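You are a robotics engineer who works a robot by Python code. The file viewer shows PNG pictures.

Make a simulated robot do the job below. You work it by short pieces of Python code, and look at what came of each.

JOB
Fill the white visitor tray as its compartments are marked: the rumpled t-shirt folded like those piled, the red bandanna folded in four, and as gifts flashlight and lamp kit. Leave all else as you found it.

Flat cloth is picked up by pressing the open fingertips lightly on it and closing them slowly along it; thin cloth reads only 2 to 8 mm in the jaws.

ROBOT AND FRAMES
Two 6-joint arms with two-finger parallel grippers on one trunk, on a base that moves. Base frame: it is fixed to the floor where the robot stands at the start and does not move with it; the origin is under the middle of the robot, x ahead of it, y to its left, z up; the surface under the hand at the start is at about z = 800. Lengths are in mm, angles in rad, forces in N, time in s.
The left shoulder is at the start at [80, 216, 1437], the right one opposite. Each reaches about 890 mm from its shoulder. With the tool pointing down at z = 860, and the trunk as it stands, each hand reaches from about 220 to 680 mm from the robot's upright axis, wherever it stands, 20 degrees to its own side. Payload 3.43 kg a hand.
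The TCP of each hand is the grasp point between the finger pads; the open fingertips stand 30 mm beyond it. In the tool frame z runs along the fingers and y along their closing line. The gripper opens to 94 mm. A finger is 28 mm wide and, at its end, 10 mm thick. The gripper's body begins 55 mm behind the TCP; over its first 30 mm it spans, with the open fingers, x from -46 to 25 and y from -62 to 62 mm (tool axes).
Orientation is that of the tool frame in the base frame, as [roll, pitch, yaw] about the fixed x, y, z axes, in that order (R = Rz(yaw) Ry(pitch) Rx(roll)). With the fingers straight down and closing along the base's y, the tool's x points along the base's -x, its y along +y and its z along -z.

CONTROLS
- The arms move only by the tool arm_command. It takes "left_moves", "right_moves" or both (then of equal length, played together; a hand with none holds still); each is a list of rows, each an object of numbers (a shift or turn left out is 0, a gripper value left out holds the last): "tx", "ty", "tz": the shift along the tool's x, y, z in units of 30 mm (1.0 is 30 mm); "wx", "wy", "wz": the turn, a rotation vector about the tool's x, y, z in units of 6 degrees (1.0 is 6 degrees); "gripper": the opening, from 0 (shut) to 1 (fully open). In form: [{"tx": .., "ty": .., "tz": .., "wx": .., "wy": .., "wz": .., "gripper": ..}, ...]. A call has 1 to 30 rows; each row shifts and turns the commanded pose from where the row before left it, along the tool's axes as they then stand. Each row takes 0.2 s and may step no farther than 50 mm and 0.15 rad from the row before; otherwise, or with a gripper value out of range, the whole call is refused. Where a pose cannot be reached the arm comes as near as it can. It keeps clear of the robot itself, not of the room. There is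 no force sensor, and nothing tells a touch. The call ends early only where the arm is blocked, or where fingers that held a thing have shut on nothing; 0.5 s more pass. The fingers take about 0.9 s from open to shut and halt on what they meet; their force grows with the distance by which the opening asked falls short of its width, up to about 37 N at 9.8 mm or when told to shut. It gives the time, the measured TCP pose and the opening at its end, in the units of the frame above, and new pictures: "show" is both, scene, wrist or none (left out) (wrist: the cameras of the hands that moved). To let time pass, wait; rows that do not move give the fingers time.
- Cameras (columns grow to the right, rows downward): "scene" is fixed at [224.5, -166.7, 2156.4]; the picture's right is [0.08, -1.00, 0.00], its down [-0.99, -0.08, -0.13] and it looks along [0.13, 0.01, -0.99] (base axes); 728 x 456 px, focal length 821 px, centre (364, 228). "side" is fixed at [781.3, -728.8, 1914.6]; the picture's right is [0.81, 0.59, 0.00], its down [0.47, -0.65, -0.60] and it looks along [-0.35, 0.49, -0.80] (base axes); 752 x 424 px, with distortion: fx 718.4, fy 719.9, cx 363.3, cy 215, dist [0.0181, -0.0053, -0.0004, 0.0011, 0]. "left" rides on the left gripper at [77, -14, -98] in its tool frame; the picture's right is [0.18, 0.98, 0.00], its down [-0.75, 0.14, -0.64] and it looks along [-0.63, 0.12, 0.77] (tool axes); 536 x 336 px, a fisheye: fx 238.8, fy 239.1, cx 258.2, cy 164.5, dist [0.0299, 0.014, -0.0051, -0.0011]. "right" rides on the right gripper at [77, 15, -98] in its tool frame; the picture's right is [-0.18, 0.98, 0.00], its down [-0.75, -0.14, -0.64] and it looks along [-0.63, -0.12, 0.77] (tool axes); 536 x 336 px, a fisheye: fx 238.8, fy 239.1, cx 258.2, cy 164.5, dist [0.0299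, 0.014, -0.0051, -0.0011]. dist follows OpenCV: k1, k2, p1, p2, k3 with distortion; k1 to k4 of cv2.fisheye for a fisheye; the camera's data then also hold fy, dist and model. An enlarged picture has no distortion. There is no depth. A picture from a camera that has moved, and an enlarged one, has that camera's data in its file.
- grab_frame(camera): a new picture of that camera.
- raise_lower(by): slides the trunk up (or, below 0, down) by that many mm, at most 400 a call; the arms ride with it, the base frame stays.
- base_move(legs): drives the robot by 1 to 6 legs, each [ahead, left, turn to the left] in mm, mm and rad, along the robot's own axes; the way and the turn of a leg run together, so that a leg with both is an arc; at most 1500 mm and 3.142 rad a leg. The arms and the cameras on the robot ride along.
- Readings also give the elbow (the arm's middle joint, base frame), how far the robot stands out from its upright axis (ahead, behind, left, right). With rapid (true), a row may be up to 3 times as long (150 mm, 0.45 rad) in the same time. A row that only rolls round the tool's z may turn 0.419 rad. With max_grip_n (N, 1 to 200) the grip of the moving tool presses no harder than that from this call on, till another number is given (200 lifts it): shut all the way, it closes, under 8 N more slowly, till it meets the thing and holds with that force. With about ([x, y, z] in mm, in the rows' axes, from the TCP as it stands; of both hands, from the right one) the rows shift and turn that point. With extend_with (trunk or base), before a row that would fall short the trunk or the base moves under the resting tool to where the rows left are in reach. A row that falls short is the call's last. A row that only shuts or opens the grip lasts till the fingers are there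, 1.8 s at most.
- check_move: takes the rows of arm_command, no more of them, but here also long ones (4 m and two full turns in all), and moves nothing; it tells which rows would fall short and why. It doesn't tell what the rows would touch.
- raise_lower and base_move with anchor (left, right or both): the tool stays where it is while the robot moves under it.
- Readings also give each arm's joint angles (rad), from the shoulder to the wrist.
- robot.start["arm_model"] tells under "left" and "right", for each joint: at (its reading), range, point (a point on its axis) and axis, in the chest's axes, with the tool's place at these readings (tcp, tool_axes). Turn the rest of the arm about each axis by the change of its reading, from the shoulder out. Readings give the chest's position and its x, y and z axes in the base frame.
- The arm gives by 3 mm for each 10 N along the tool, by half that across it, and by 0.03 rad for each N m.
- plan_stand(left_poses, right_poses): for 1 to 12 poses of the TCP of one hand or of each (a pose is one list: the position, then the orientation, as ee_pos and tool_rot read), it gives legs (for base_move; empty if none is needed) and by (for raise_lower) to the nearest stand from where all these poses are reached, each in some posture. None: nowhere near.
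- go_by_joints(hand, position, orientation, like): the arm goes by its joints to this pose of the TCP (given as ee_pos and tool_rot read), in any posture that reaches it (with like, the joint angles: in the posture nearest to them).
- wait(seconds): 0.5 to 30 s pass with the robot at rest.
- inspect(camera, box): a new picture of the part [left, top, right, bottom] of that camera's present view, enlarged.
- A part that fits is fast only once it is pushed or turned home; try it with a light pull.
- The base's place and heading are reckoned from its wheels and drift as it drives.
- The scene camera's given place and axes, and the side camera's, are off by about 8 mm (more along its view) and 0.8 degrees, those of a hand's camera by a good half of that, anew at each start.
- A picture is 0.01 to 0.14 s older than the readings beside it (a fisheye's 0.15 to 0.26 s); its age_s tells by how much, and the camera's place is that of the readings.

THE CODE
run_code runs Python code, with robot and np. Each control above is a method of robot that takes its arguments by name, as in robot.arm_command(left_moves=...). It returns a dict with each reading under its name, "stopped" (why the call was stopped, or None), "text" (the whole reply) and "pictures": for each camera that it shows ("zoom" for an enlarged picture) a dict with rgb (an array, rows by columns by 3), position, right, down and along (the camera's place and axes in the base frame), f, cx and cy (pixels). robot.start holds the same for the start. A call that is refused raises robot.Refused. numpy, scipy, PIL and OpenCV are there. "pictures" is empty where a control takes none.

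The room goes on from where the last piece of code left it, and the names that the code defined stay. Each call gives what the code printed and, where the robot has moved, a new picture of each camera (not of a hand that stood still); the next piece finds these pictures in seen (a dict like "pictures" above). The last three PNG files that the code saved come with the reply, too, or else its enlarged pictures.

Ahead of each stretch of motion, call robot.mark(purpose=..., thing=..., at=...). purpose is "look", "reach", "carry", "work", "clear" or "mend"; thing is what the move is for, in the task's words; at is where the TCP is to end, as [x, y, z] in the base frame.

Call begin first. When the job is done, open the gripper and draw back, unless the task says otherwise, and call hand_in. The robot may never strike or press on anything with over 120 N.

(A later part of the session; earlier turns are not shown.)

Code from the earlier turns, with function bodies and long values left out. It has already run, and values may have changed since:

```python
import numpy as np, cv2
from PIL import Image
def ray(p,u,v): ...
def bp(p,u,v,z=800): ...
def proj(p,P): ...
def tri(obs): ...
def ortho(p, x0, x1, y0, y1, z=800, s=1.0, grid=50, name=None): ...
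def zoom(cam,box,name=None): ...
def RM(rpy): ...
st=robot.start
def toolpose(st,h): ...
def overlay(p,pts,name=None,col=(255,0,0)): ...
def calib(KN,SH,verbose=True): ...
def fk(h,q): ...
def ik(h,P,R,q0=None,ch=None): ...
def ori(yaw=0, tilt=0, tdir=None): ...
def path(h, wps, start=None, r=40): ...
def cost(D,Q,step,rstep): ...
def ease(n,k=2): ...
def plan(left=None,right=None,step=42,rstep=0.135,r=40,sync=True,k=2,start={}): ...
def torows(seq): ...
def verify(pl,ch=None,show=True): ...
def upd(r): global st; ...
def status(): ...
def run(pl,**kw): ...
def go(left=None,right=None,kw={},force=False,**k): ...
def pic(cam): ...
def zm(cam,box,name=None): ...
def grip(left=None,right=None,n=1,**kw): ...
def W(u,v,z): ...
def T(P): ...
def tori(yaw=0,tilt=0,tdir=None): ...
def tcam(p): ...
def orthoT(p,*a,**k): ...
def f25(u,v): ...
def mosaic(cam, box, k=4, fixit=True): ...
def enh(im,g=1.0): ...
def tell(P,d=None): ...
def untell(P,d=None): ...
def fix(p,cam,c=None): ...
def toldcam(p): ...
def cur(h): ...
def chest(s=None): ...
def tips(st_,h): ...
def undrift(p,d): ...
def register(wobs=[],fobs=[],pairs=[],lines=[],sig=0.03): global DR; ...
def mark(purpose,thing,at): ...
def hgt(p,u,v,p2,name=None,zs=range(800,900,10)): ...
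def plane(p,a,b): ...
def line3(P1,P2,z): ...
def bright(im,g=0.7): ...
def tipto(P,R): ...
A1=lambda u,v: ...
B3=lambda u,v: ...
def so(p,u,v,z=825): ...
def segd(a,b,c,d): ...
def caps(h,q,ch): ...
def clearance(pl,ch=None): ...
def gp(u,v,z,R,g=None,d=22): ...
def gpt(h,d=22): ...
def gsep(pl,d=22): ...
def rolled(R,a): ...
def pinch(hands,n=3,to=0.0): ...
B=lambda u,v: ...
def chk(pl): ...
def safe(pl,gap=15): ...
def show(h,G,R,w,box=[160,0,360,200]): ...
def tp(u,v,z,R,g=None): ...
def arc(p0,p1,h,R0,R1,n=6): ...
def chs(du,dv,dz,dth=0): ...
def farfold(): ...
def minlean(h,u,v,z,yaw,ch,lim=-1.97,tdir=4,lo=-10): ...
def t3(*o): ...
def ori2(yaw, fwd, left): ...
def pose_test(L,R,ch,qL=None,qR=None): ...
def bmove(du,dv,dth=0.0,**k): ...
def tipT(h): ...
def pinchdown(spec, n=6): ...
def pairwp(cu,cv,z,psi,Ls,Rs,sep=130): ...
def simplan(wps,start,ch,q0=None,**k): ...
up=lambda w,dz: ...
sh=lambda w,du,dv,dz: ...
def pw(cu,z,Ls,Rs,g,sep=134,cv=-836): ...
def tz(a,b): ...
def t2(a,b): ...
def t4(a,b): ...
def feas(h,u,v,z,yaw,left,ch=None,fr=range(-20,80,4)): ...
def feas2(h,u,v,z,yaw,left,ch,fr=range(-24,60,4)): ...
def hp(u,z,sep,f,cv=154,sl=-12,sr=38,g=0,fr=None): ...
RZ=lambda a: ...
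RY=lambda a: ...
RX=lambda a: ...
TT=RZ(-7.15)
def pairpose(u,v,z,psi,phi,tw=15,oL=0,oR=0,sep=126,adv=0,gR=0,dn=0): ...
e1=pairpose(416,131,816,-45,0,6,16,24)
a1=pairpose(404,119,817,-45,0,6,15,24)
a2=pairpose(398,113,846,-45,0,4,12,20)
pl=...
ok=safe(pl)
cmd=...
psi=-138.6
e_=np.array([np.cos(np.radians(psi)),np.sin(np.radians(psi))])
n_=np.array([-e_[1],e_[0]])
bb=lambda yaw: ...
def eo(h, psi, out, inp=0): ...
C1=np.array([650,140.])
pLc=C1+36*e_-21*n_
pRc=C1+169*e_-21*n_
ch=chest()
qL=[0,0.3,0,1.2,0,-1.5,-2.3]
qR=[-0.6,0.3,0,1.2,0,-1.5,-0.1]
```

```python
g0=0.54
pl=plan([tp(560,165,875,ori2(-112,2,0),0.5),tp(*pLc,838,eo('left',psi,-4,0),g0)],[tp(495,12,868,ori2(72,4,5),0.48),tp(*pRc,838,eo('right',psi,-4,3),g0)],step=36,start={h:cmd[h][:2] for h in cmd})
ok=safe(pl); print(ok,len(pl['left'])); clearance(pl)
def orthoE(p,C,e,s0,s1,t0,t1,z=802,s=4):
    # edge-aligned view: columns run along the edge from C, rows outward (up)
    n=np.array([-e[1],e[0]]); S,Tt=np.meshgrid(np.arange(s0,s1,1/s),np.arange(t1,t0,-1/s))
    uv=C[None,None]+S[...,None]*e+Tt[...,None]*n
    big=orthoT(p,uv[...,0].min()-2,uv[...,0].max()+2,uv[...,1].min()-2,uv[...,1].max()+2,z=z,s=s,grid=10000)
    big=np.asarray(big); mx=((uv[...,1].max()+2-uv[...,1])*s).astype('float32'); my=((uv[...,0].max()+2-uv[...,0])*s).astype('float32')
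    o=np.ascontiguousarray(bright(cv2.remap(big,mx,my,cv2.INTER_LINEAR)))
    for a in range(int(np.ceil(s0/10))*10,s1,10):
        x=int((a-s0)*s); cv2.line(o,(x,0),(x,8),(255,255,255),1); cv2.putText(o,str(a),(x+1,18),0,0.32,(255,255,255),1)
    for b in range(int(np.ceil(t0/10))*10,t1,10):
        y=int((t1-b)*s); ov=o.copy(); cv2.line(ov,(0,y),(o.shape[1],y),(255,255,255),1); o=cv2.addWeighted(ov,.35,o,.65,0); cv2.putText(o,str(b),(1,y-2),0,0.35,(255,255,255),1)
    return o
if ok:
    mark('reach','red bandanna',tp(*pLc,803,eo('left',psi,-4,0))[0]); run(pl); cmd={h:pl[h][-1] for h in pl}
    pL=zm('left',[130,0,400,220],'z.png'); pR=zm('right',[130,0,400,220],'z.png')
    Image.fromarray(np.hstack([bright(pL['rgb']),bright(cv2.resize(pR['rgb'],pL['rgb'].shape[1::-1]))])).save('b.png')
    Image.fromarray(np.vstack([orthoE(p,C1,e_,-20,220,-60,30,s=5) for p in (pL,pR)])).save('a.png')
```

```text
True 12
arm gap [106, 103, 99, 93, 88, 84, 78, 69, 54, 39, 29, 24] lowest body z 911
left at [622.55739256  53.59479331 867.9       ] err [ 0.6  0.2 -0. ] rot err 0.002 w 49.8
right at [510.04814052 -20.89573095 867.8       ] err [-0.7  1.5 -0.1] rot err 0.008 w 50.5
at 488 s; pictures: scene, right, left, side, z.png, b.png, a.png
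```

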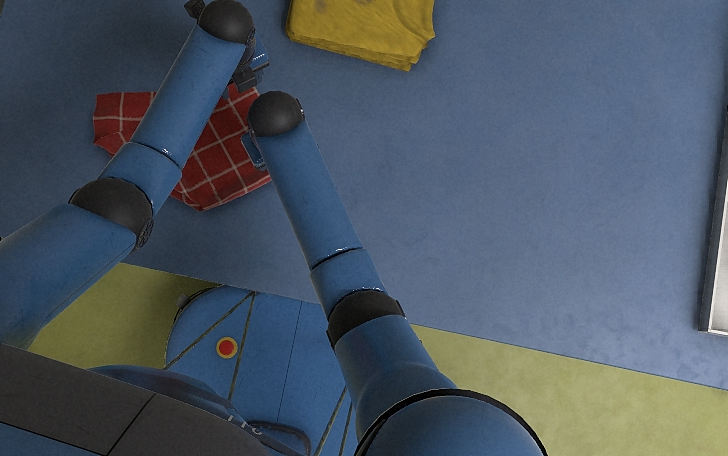

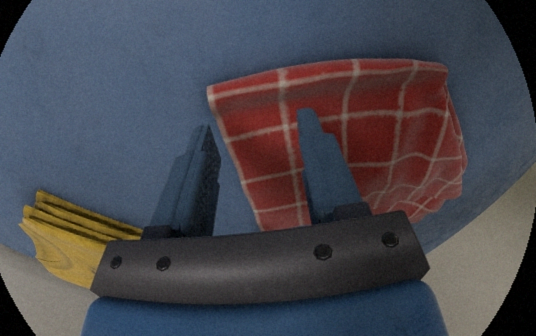

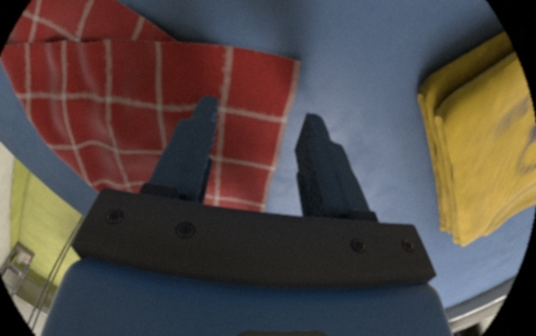

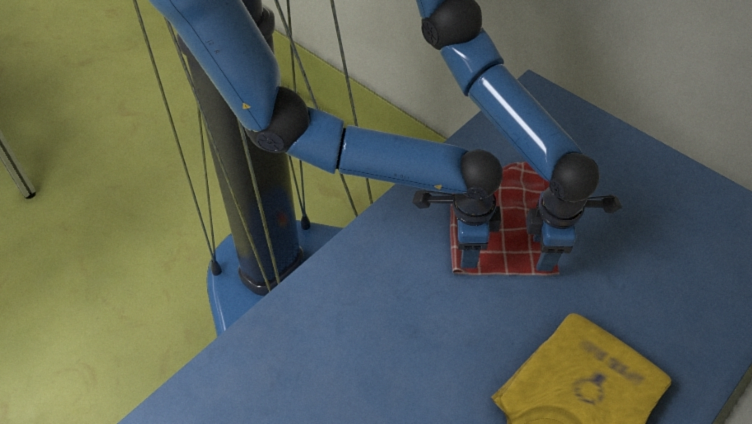

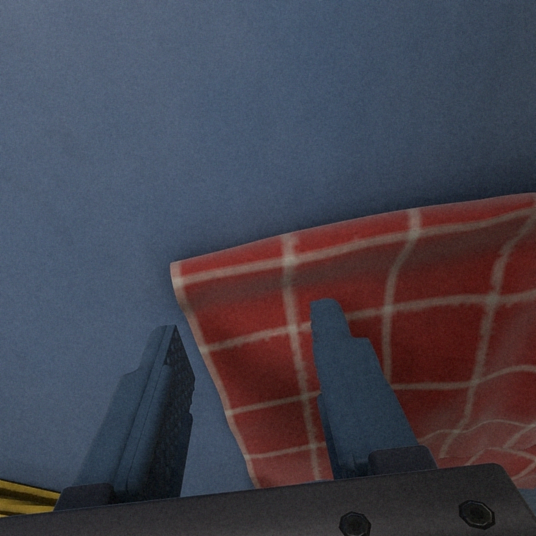

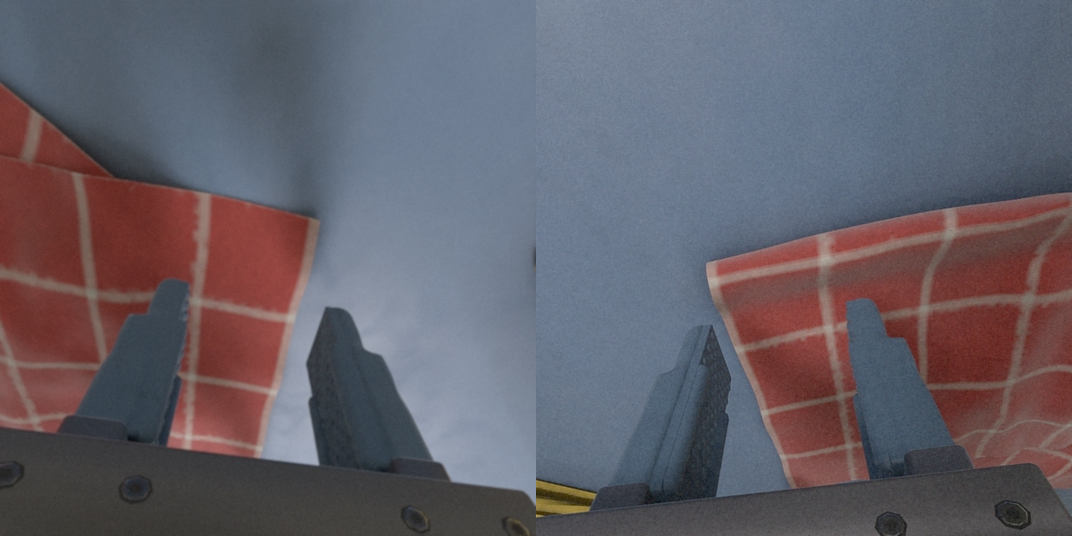

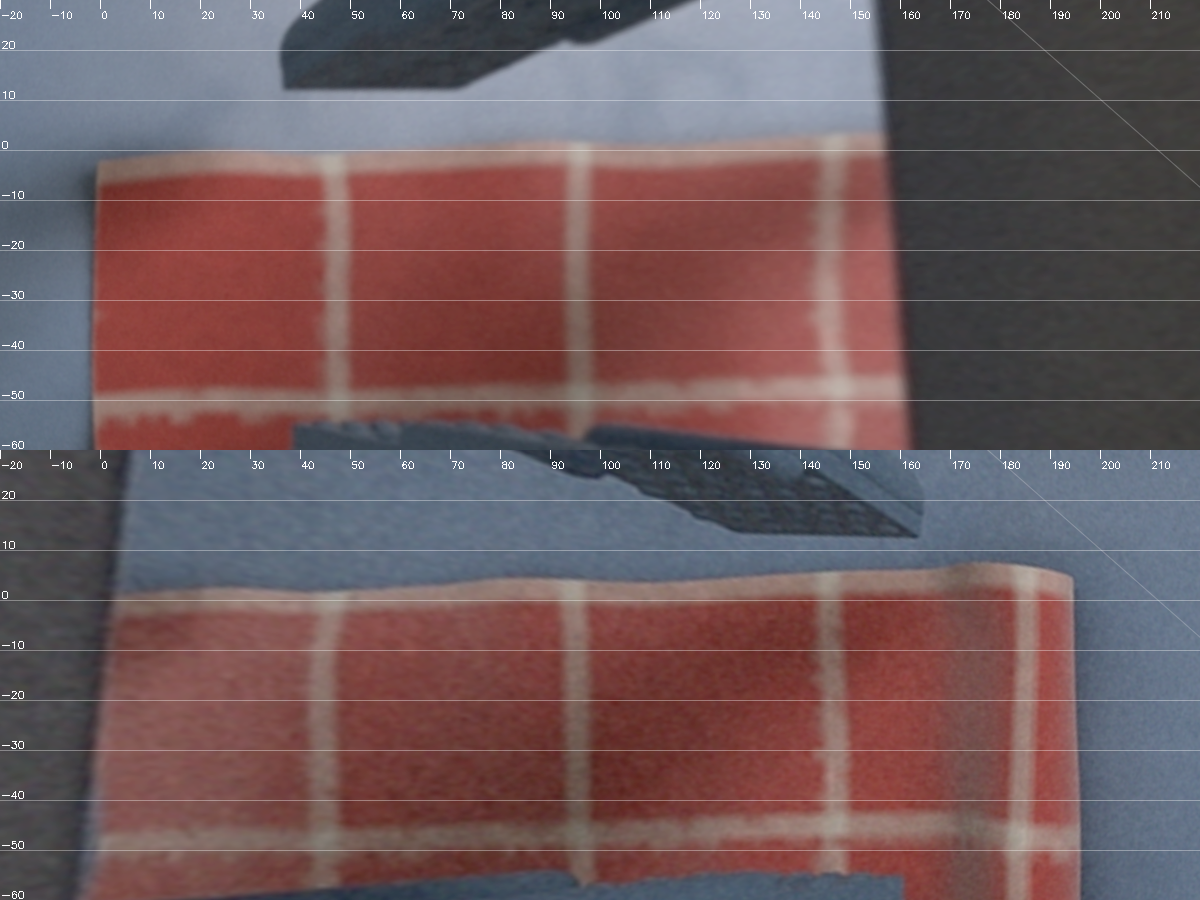

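```python
def EP(h,s,t,z,sc,g,inp=0): return tp(*(C1+s*e_+t*n_),z,eo(h,psi,-sc,inp),g)
def corners(h):
    t,R=cur(h); w=st[h+'_gripper_width']/2; out=[]
    for sg in(-1,1):
        P=[T(t+R@np.array([x,sg*w,30])) for x in(-14,14)]; Q=T(t+R@np.array([0,sg*(w+10),30]))
        out.append(((P[0][:2]-C1)@n_,'t %.1f z inner edge %.1f %.1f outer edge %.1f'%(((P[0]+P[1])[:2]/2-C1)@n_,P[0][2],P[1][2],Q[2])))
    for _,s in sorted(out): print(h,s)
pl=plan([EP('left',36,-21.5,800.6,3.3,g0)],[EP('right',169,-15.5,801.0,3.5,g0,2)],step=16,start={h:cmd[h][:2] for h in cmd})
if safe(pl):
    run(pl); cmd={h:pl[h][-1] for h in pl}; corners('left'); corners('right')
    pL=zm('left',[150,30,380,200],'z.png'); pR=zm('right',[150,30,380,200],'z.png')
    Image.fromarray(np.hstack([bright(pL['rgb']),bright(cv2.resize(pR['rgb'],pL['rgb'].shape[1::-1]))])).save('b.png')
```

```text
left at [622.19321361  54.41172274 832.        ] err [0.7 0.3 1.4] rot err 0.004 w 49.8
right at [514.18449306 -24.68262778 833.        ] err [0.1 1.7 2.1] rot err 0.007 w 50.8
left t -46.2 z inner edge 803.4 803.5 outer edge 804.0
left t 3.6 z inner edge 800.6 800.7 outer edge 800.1
right t -42.2 z inner edge 805.1 804.1 outer edge 805.2
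right t 8.5 z inner edge 802.1 801.0 outer edge 801.0
at 490 s; pictures: scene, right, left, side, z.png, b.png
```

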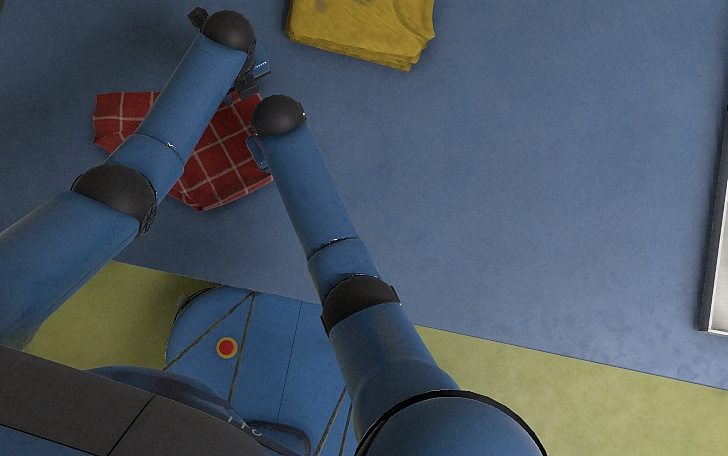

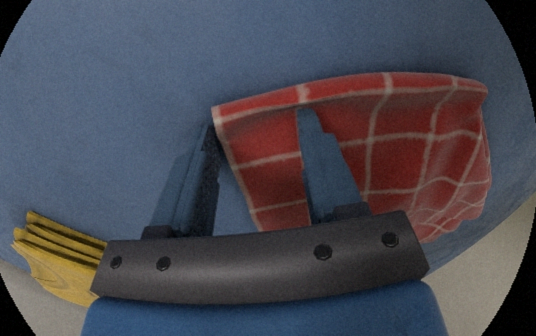

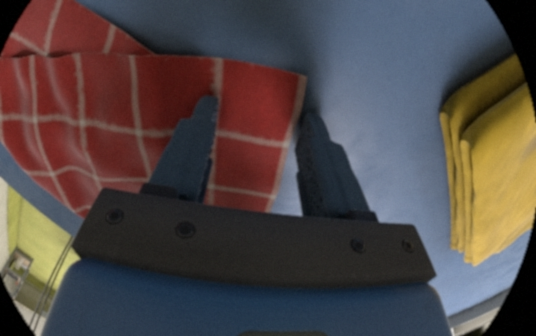

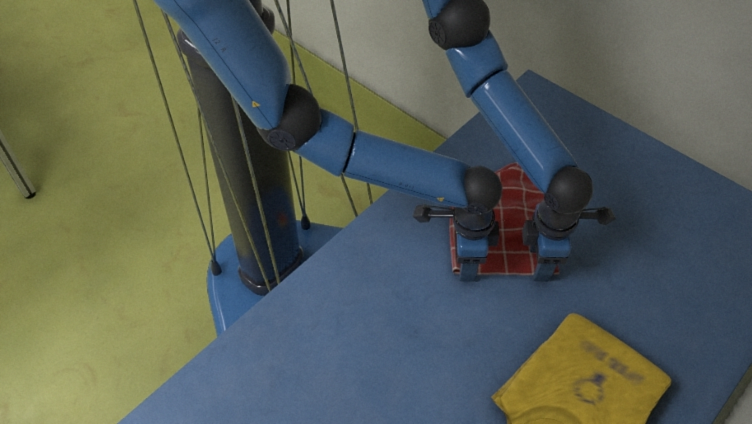

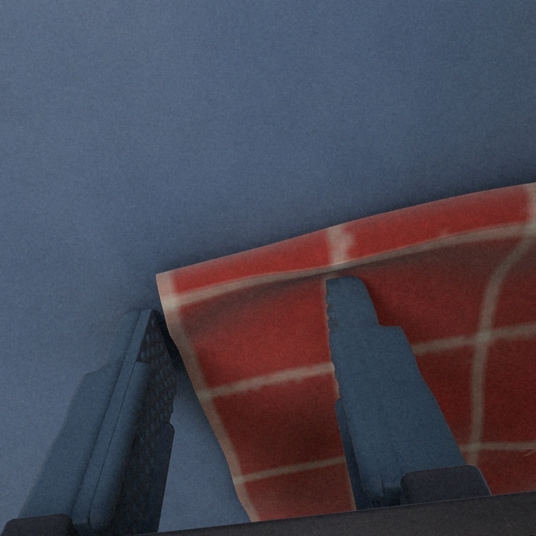

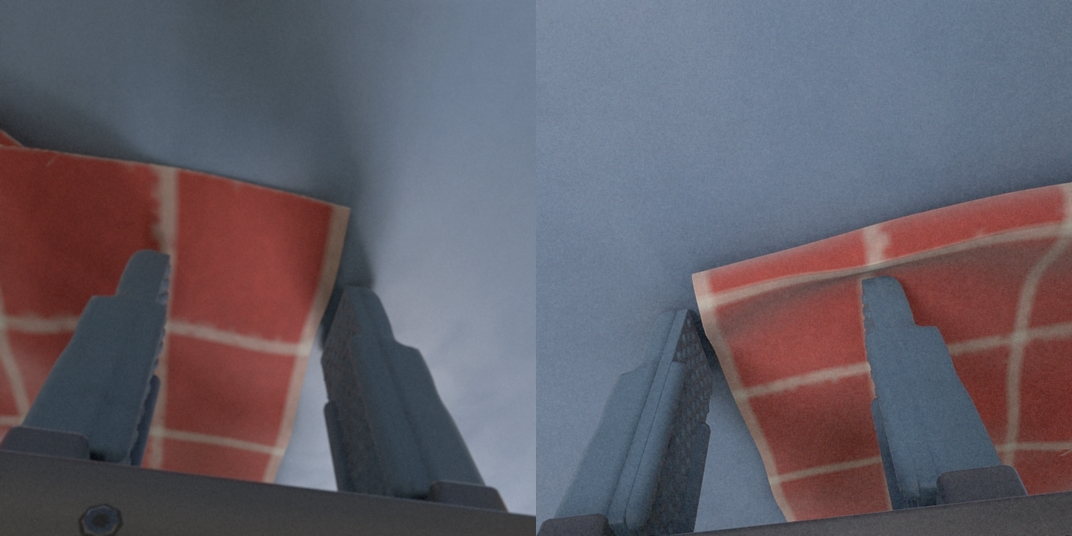

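```python
sch=[(0,3.1,0.47),(1.5,3.2,0.40),(3.5,3.5,0.33),(5.5,4.0,0.27),(7.5,4.7,0.20),(9.5,5.6,0.13),(11.5,6.7,0.06),(13,7.5,0.0),(13.8,7.8,0.0),(14,7.8,0.0)]
pl={'left':[cmd['left']]+[EP('left',36,-21.5-d,800.0+(0.6 if g==0 else 0),s_,g) for d,s_,g in sch],'right':[cmd['right']]+[EP('right',169,-15.5-d,800.5+(0.6 if g==0 else 0),s_+0.3,g,1.5) for d,s_,g in sch]}
if safe(pl):
    mark('carry','red bandanna',tp(745,-770,820,ori2(-90,26,0))[0]); run(pl); cmd={h:pl[h][-1] for h in pl}; corners('left'); corners('right')
    pL=zm('left',[170,40,360,190],'z.png'); pR=zm('right',[160,40,350,190],'z.png'); zm('side',[440,225,590,300],'c.png')
    Image.fromarray(np.hstack([bright(pL['rgb']),bright(cv2.resize(pR['rgb'],pL['rgb'].shape[1::-1]))])).save('b.png')
```

```text
left at [615.85850163  62.80049048 831.3       ] err [ 0.9 -0.9  1. ] rot err 0.008 w 2.0
right at [508.41571918 -14.81747457 833.        ] err [0.6 1.8 2.2] rot err 0.009 w 2.0
left t -35.2 z inner edge 801.8 801.7 outer edge 803.1
left t -33.3 z inner edge 801.5 801.4 outer edge 800.1
right t -31.6 z inner edge 803.9 803.0 outer edge 804.8
right t -29.6 z inner edge 803.6 802.7 outer edge 801.8
at 492 s; pictures: scene, right, left, side, z.png, c.png, b.png
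```

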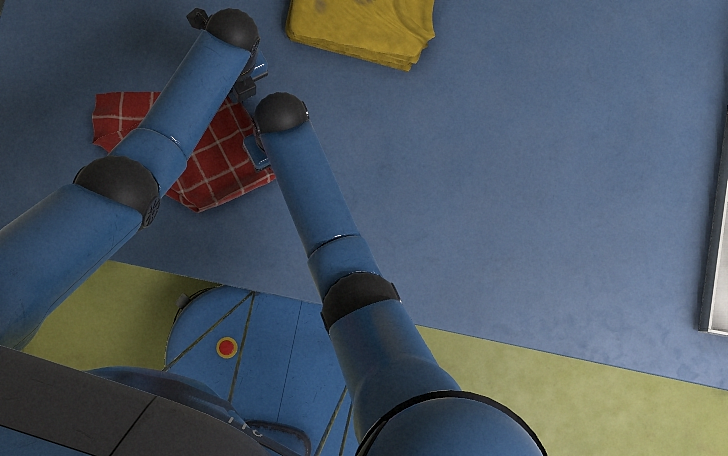

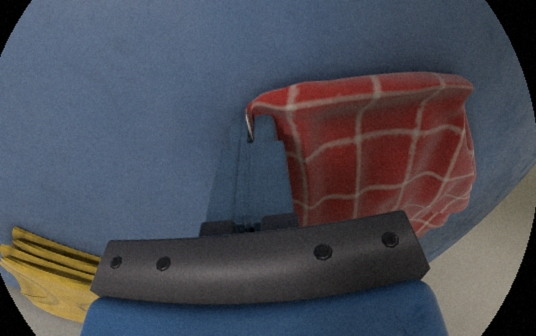

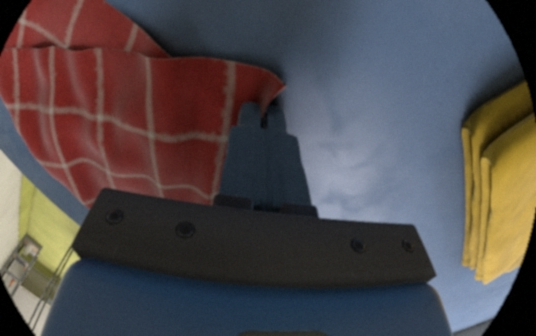

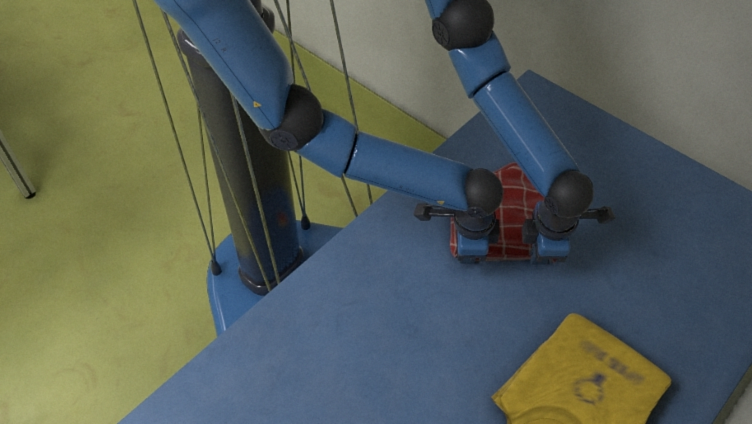

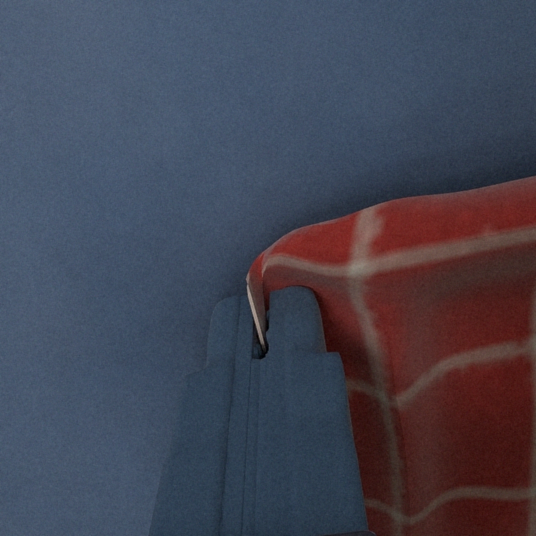

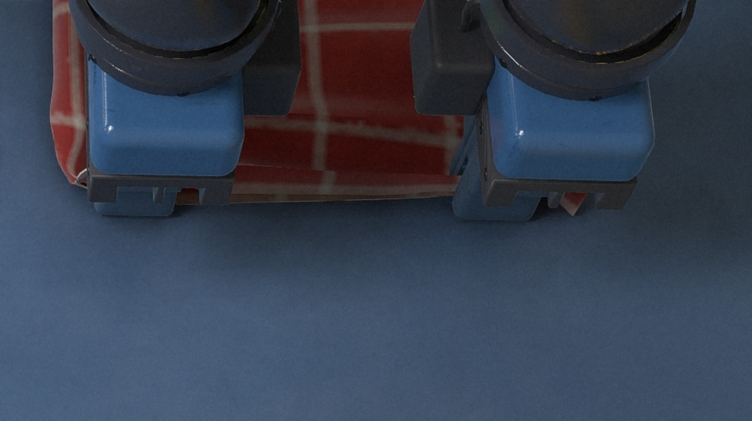

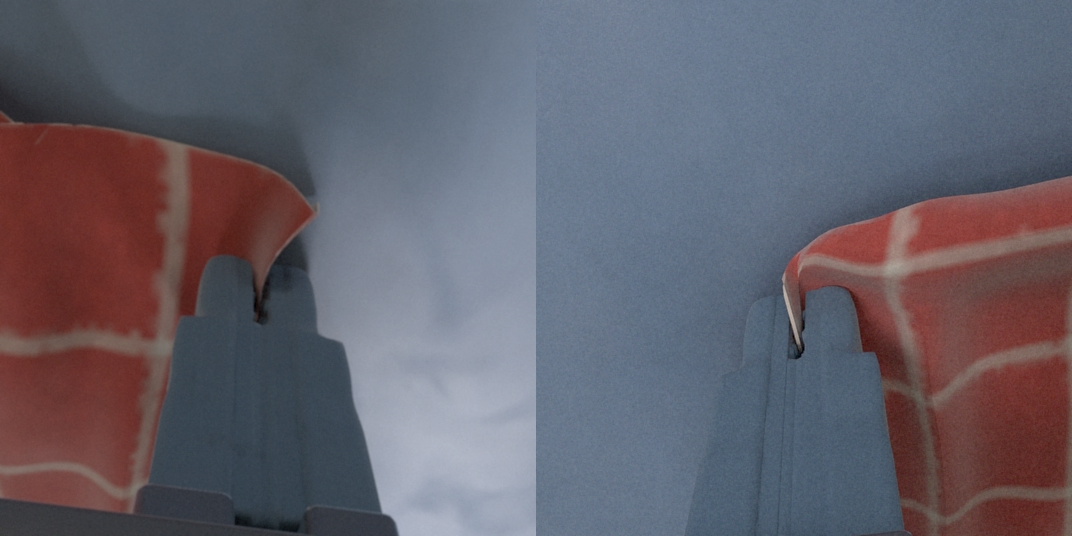

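```python
pl=plan([EP('left',36,-46,848,6,0,2)],[EP('right',169,-41,848,6,0,4)],step=16,start={h:cmd[h][:2] for h in cmd})
if safe(pl):
    run(pl); cmd={h:pl[h][-1] for h in pl}
    pL=zm('left',[150,20,380,200],'z.png'); pR=zm('right',[160,20,390,200],'z.png'); p=zm('side',[440,200,590,290],'z.png')
    Image.fromarray(cv2.resize(bright(p['rgb']),None,fx=1.7,fy=1.7,interpolation=cv2.INTER_CUBIC)).save('c.png')
    Image.fromarray(np.hstack([bright(pL['rgb']),bright(cv2.resize(pR['rgb'],pL['rgb'].shape[1::-1]))])).save('b.png')
```

```text
left at [609.83430784  73.67794832 878.2       ] err [ 0.5 -0.1  0.4] rot err 0.006 w 2.0
right at [499.52341523  -5.41444684 878.1       ] err [-0.1  1.6  0.3] rot err 0.007 w 2.0
at 494 s; pictures: scene, right, left, side, z.png, c.png, b.png
```

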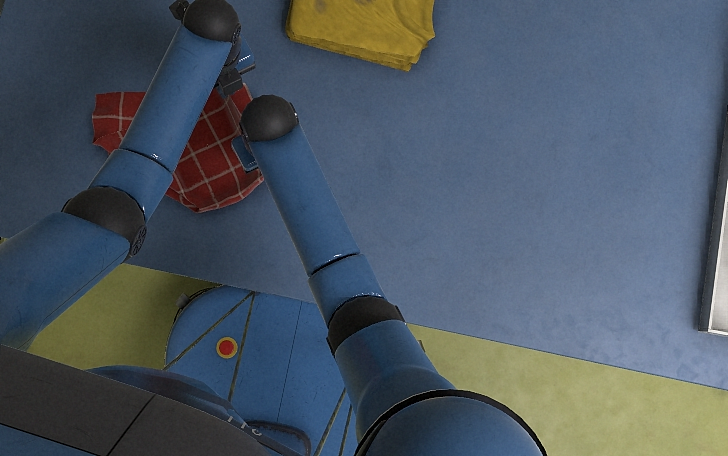

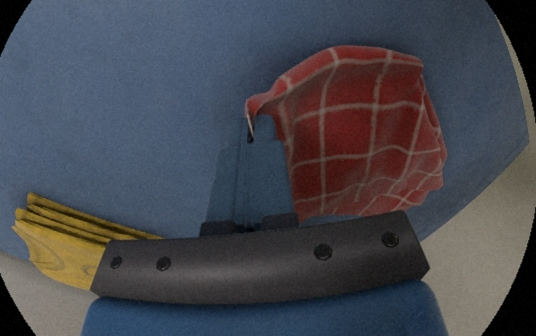

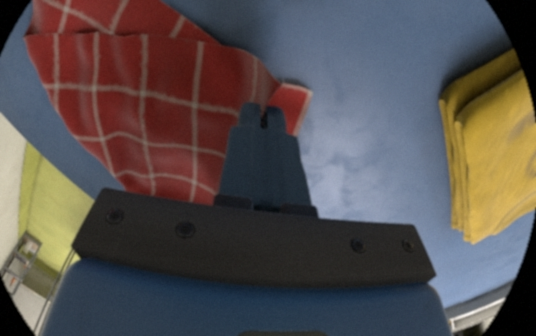

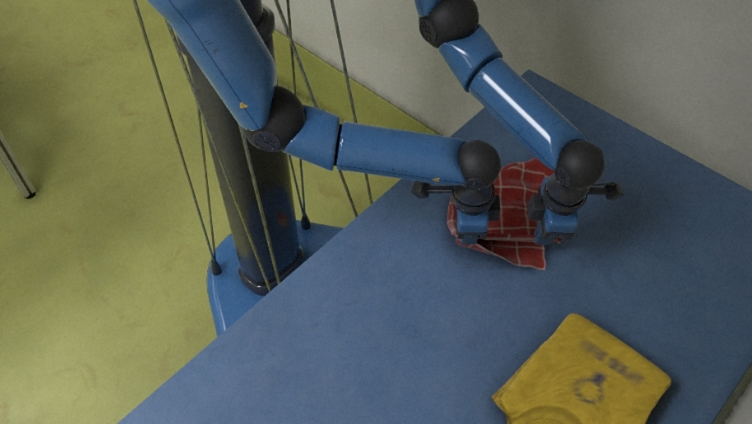

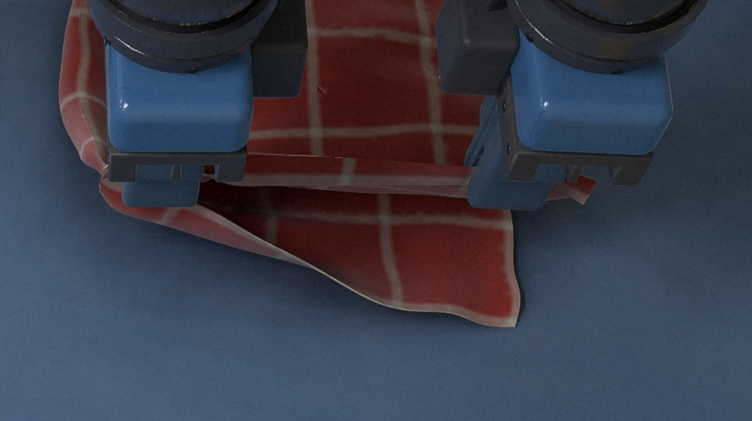

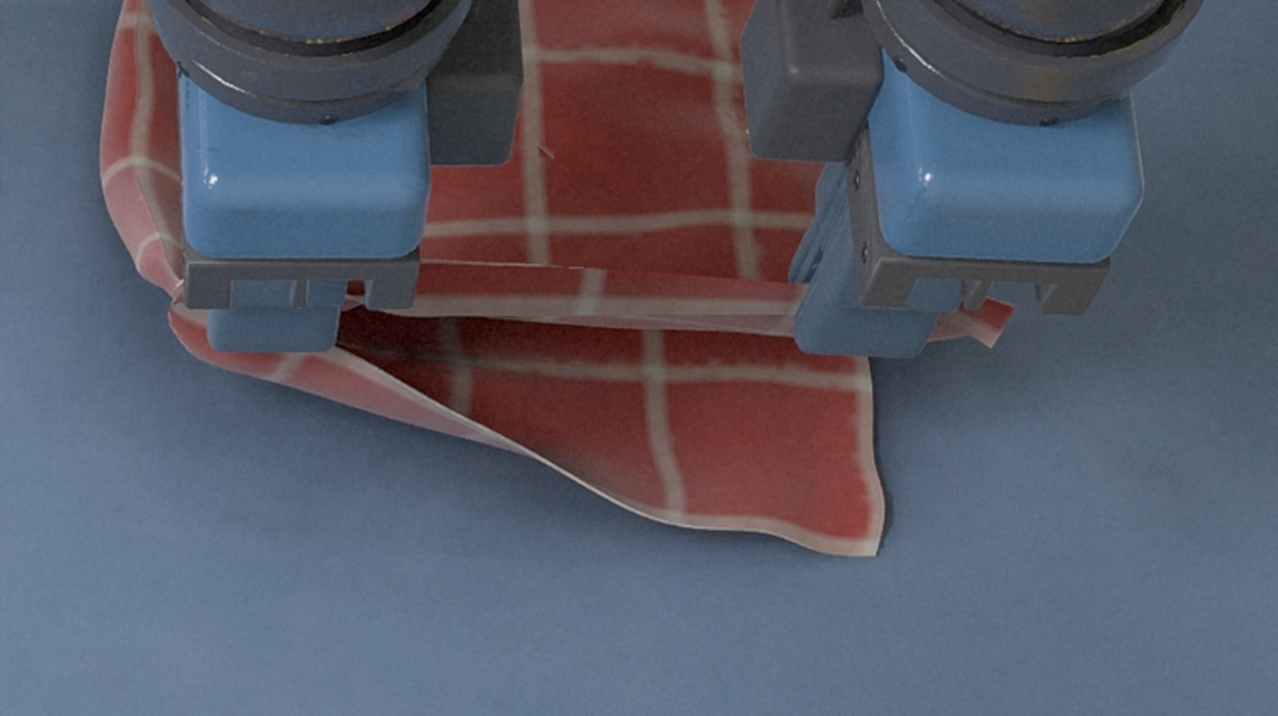

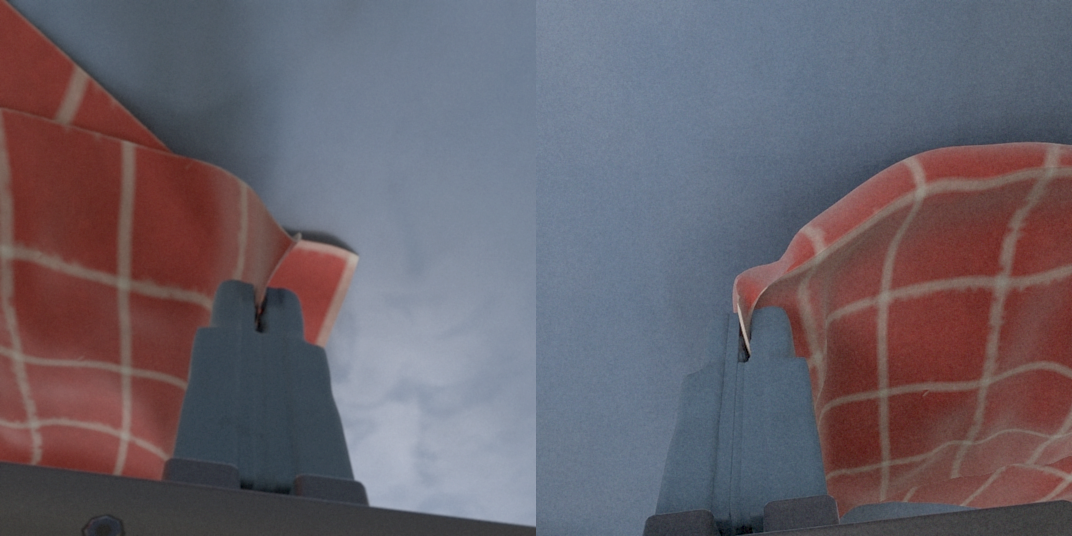

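```python
def ST(P): P=np.array(P); return np.array([(P[:2]-C1)@e_,(P[:2]-C1)@n_,P[2]]).round(1)
P,e=t3((p,516,326),(pL,357,253)); print(ST(P),e)
Image.fromarray(np.vstack([orthoE(q,C1,e_,-20,220,-80,20,s=5,z=802) for q in (pL,p)])).save('a.png')
print(ST(tipT('left')),ST(tipT('right')))
```

```text
[ 26.  -12.4 795.5] [0.7 0.7]
[ 35.7 -45.6 848.4] [168.2 -42.6 848.4]
at 494 s; pictures: a.png
```

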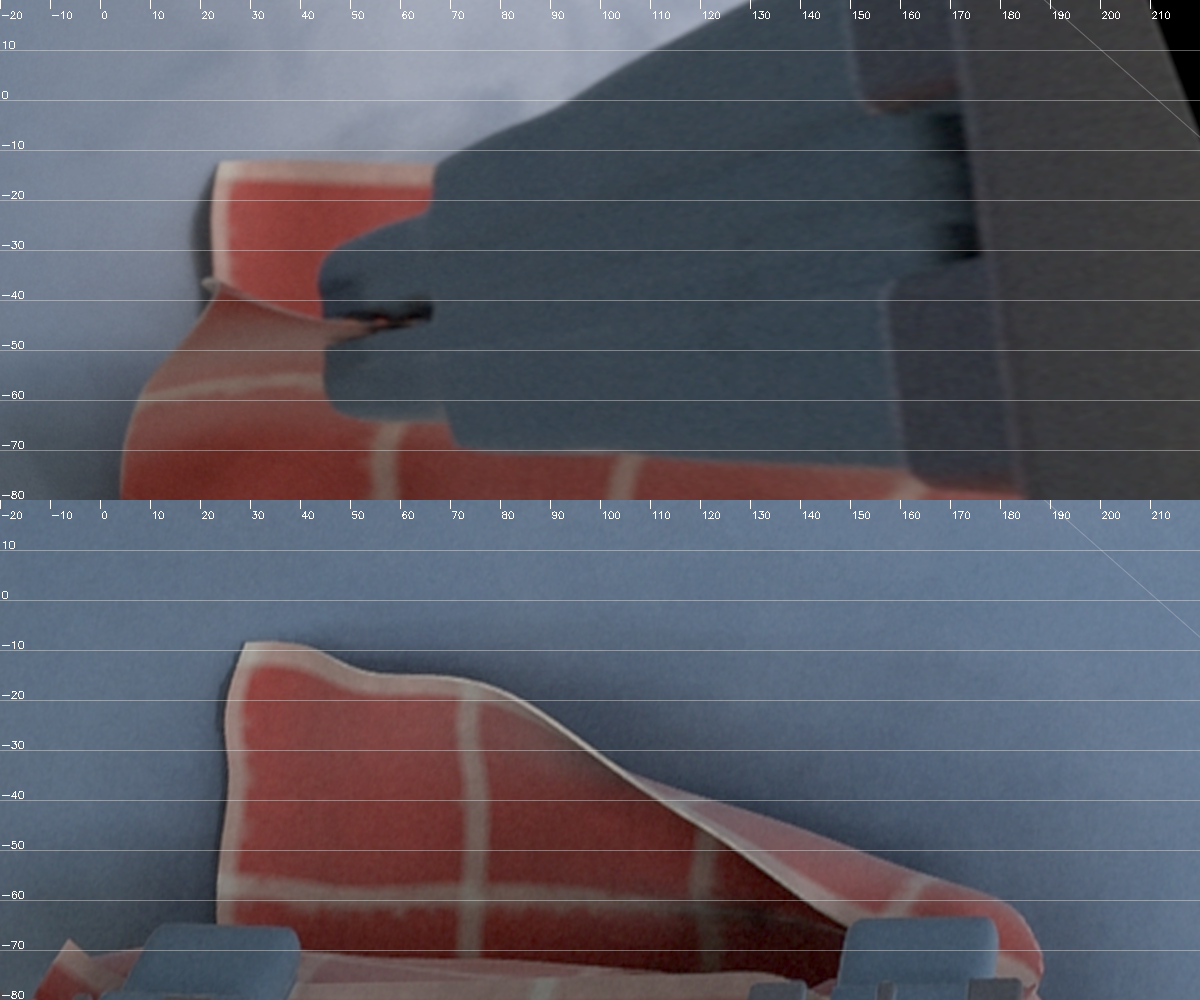

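```python
g1=0.6
Ls=[EP('left',44,-46,838,5,0,1),EP('left',53,-46,826,4,0,0),EP('left',57,-45,819,3.5,0.15,0),EP('left',57,-41,818,3.2,0.42,0),EP('left',57,-36,818,3,g1,0),EP('left',57,-33,817,3,g1,0),EP('left',57,-32,815,3,g1,0),EP('left',57,-32,810,3,g1,0),EP('left',57,-32,804,3,g1,0),EP('left',57,-32,800.4,3,g1,0)]
Rs=[EP('right',169,-41,848,6,0,a) for a in (6,8,9,9,9,9,9,9,9,9)]
pl={'left':[cmd['left']]+Ls,'right':[cmd['right']]+Rs}
ok=safe(pl); clearance(pl)
if ok:
    mark('mend','red bandanna',Ls[-1][0]); run(pl); cmd={h:pl[h][-1] for h in pl}; corners('left')
    pL=zm('left',[150,20,380,200],'z.png'); p=zm('side',[440,200,590,290],'z.png')
    Image.fromarray(cv2.resize(bright(p['rgb']),None,fx=1.7,fy=1.7,interpolation=cv2.INTER_CUBIC)).save('c.png')
    Image.fromarray(cv2.resize(bright(pL['rgb']),None,fx=1.5,fy=1.5,interpolation=cv2.INTER_CUBIC)).save('b.png')
    Image.fromarray(orthoE(pL,C1,e_,-20,160,-80,20,s=5,z=802)).save('a.png')
```

```text
arm gap [33, 32, 31, 31, 29, 27, 26, 25, 25, 24, 24] lowest body z 874
left at [598.82554625  51.14337115 831.9       ] err [0.7 0.1 1.5] rot err 0.004 w 55.8
right at [496.7684927   -6.59359985 877.6       ] err [-0.7  1.8  0.1] rot err 0.003 w 2.0
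left t -59.5 z inner edge 803.3 803.4 outer edge 803.9
left t -3.7 z inner edge 800.5 800.6 outer edge 800.0
at 496 s; pictures: scene, right, left, side, c.png, b.png, a.png
```

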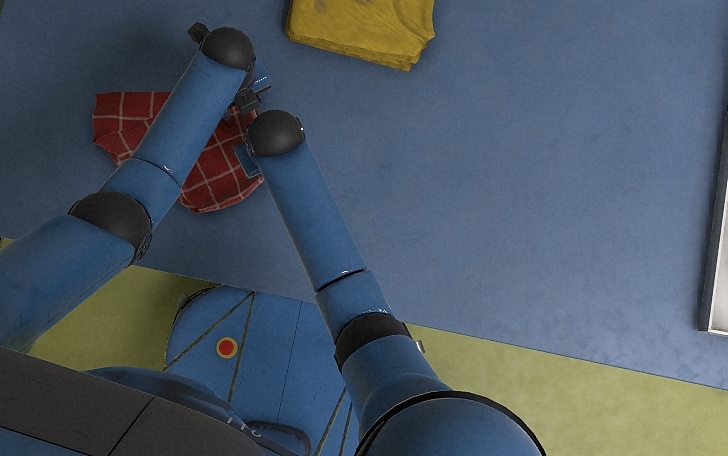

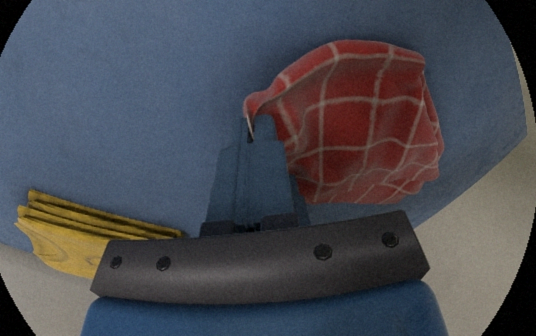

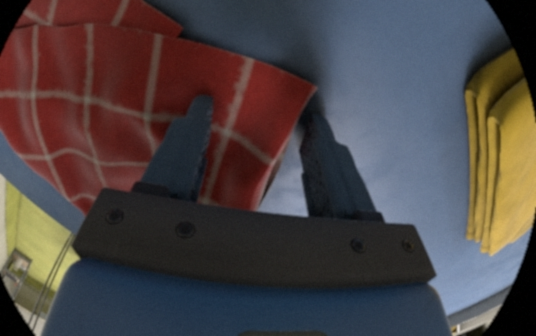

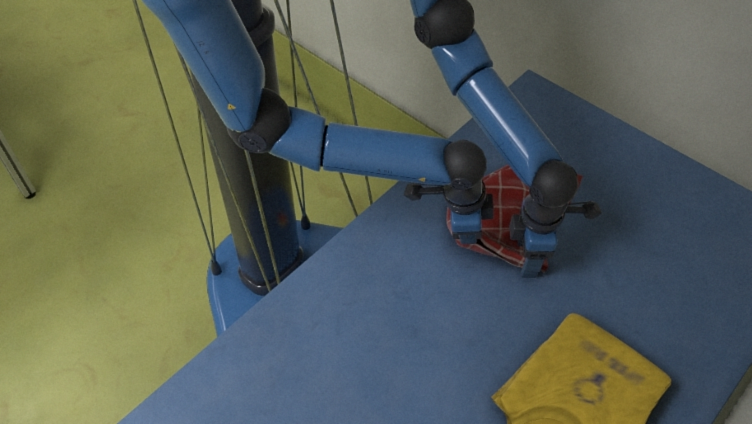

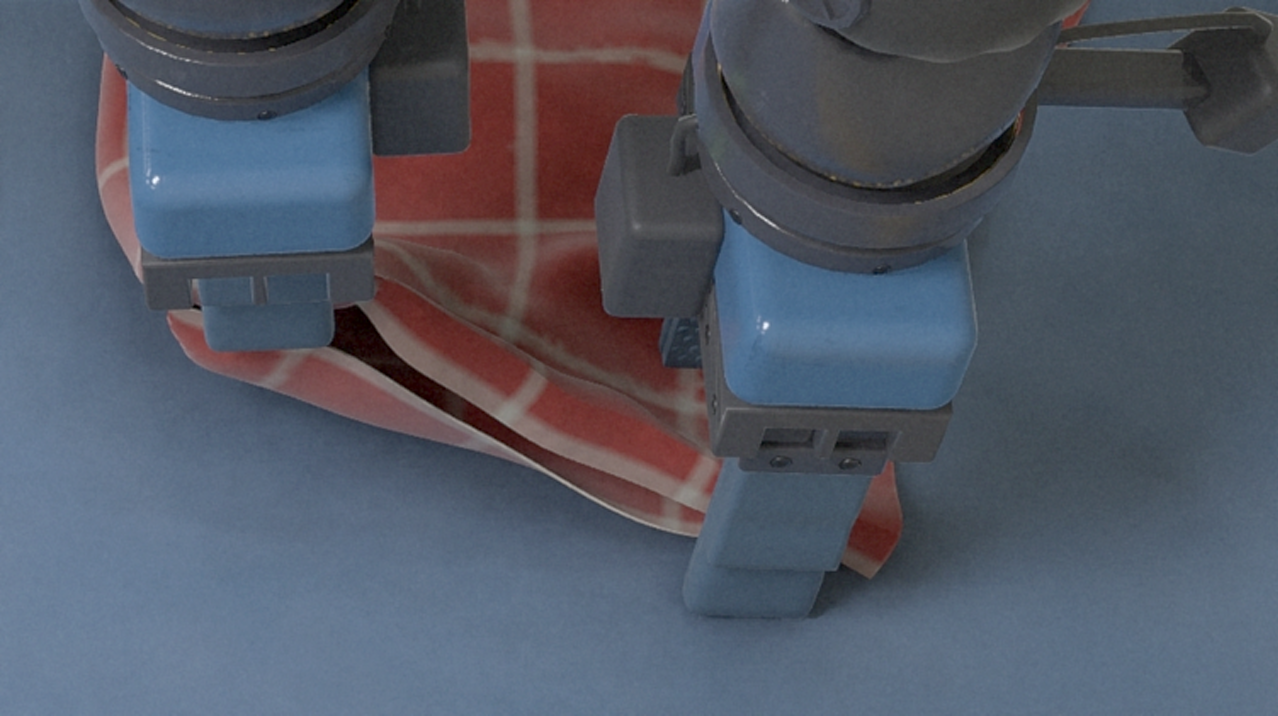

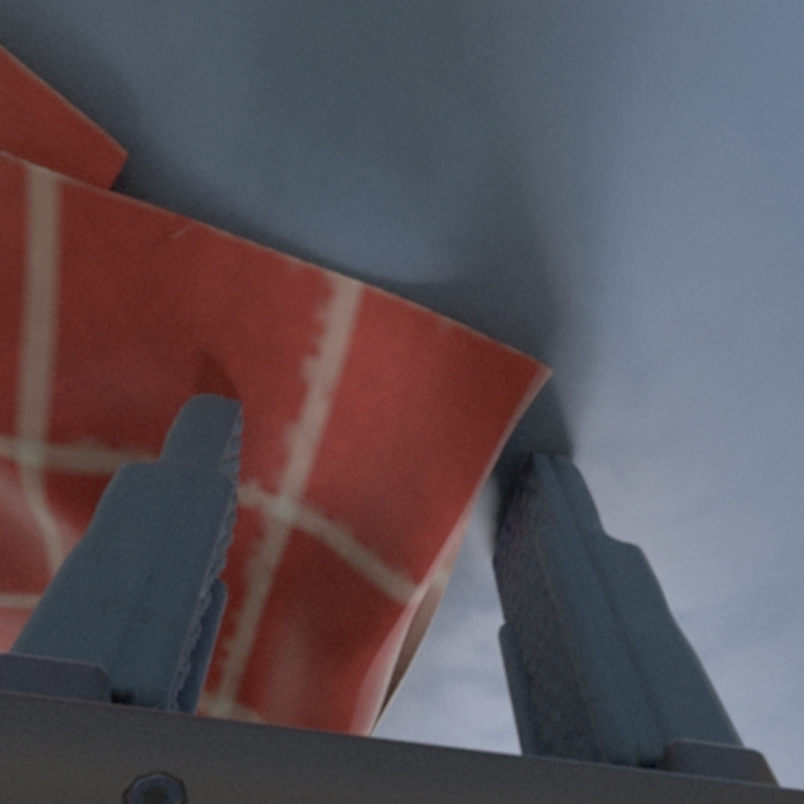

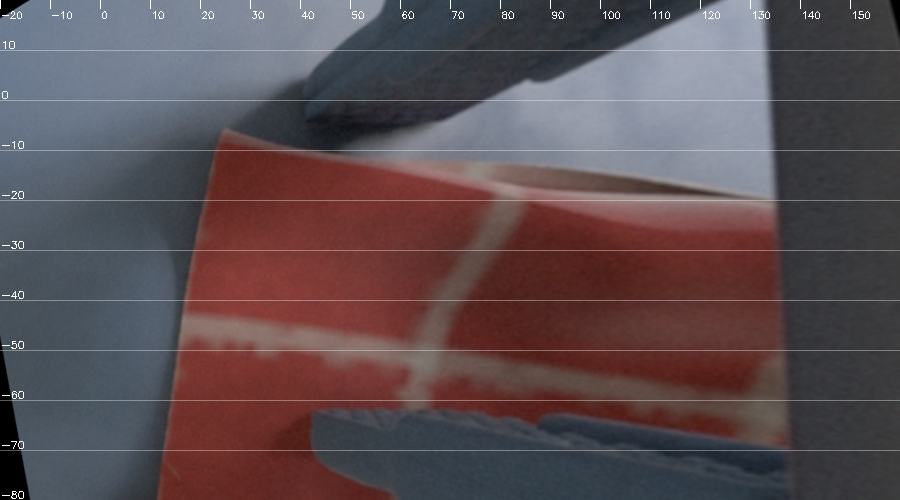

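```python
Ls=[EP('left',57,-32,802,4.0,g1,0),EP('left',57,-34,802.7,4.6,g1,0),EP('left',57,-38,802.7,4.6,g1,0),EP('left',57,-41,802.7,4.6,g1,0)]
pl={'left':[cmd['left']]+Ls}
if safe(pl):
    run(pl); cmd['left']=Ls[-1]; corners('left')
    pL=zm('left',[150,20,380,200],'z.png'); p=zm('side',[440,200,590,290],'z.png')
    Image.fromarray(cv2.resize(bright(p['rgb']),None,fx=1.7,fy=1.7,interpolation=cv2.INTER_CUBIC)).save('c.png')
    Image.fromarray(orthoE(pL,C1,e_,-20,160,-80,20,s=5,z=802)).save('a.png')
```

```text
left at [594.12273776  57.95832474 832.8       ] err [0.6 0.1 0.2] rot err 0.007 w 56.1
left t -68.5 z inner edge 804.9 804.9 outer edge 805.7
left t -12.6 z inner edge 800.8 800.8 outer edge 800.1
at 497 s; pictures: scene, left, side, z.png, c.png, a.png
```

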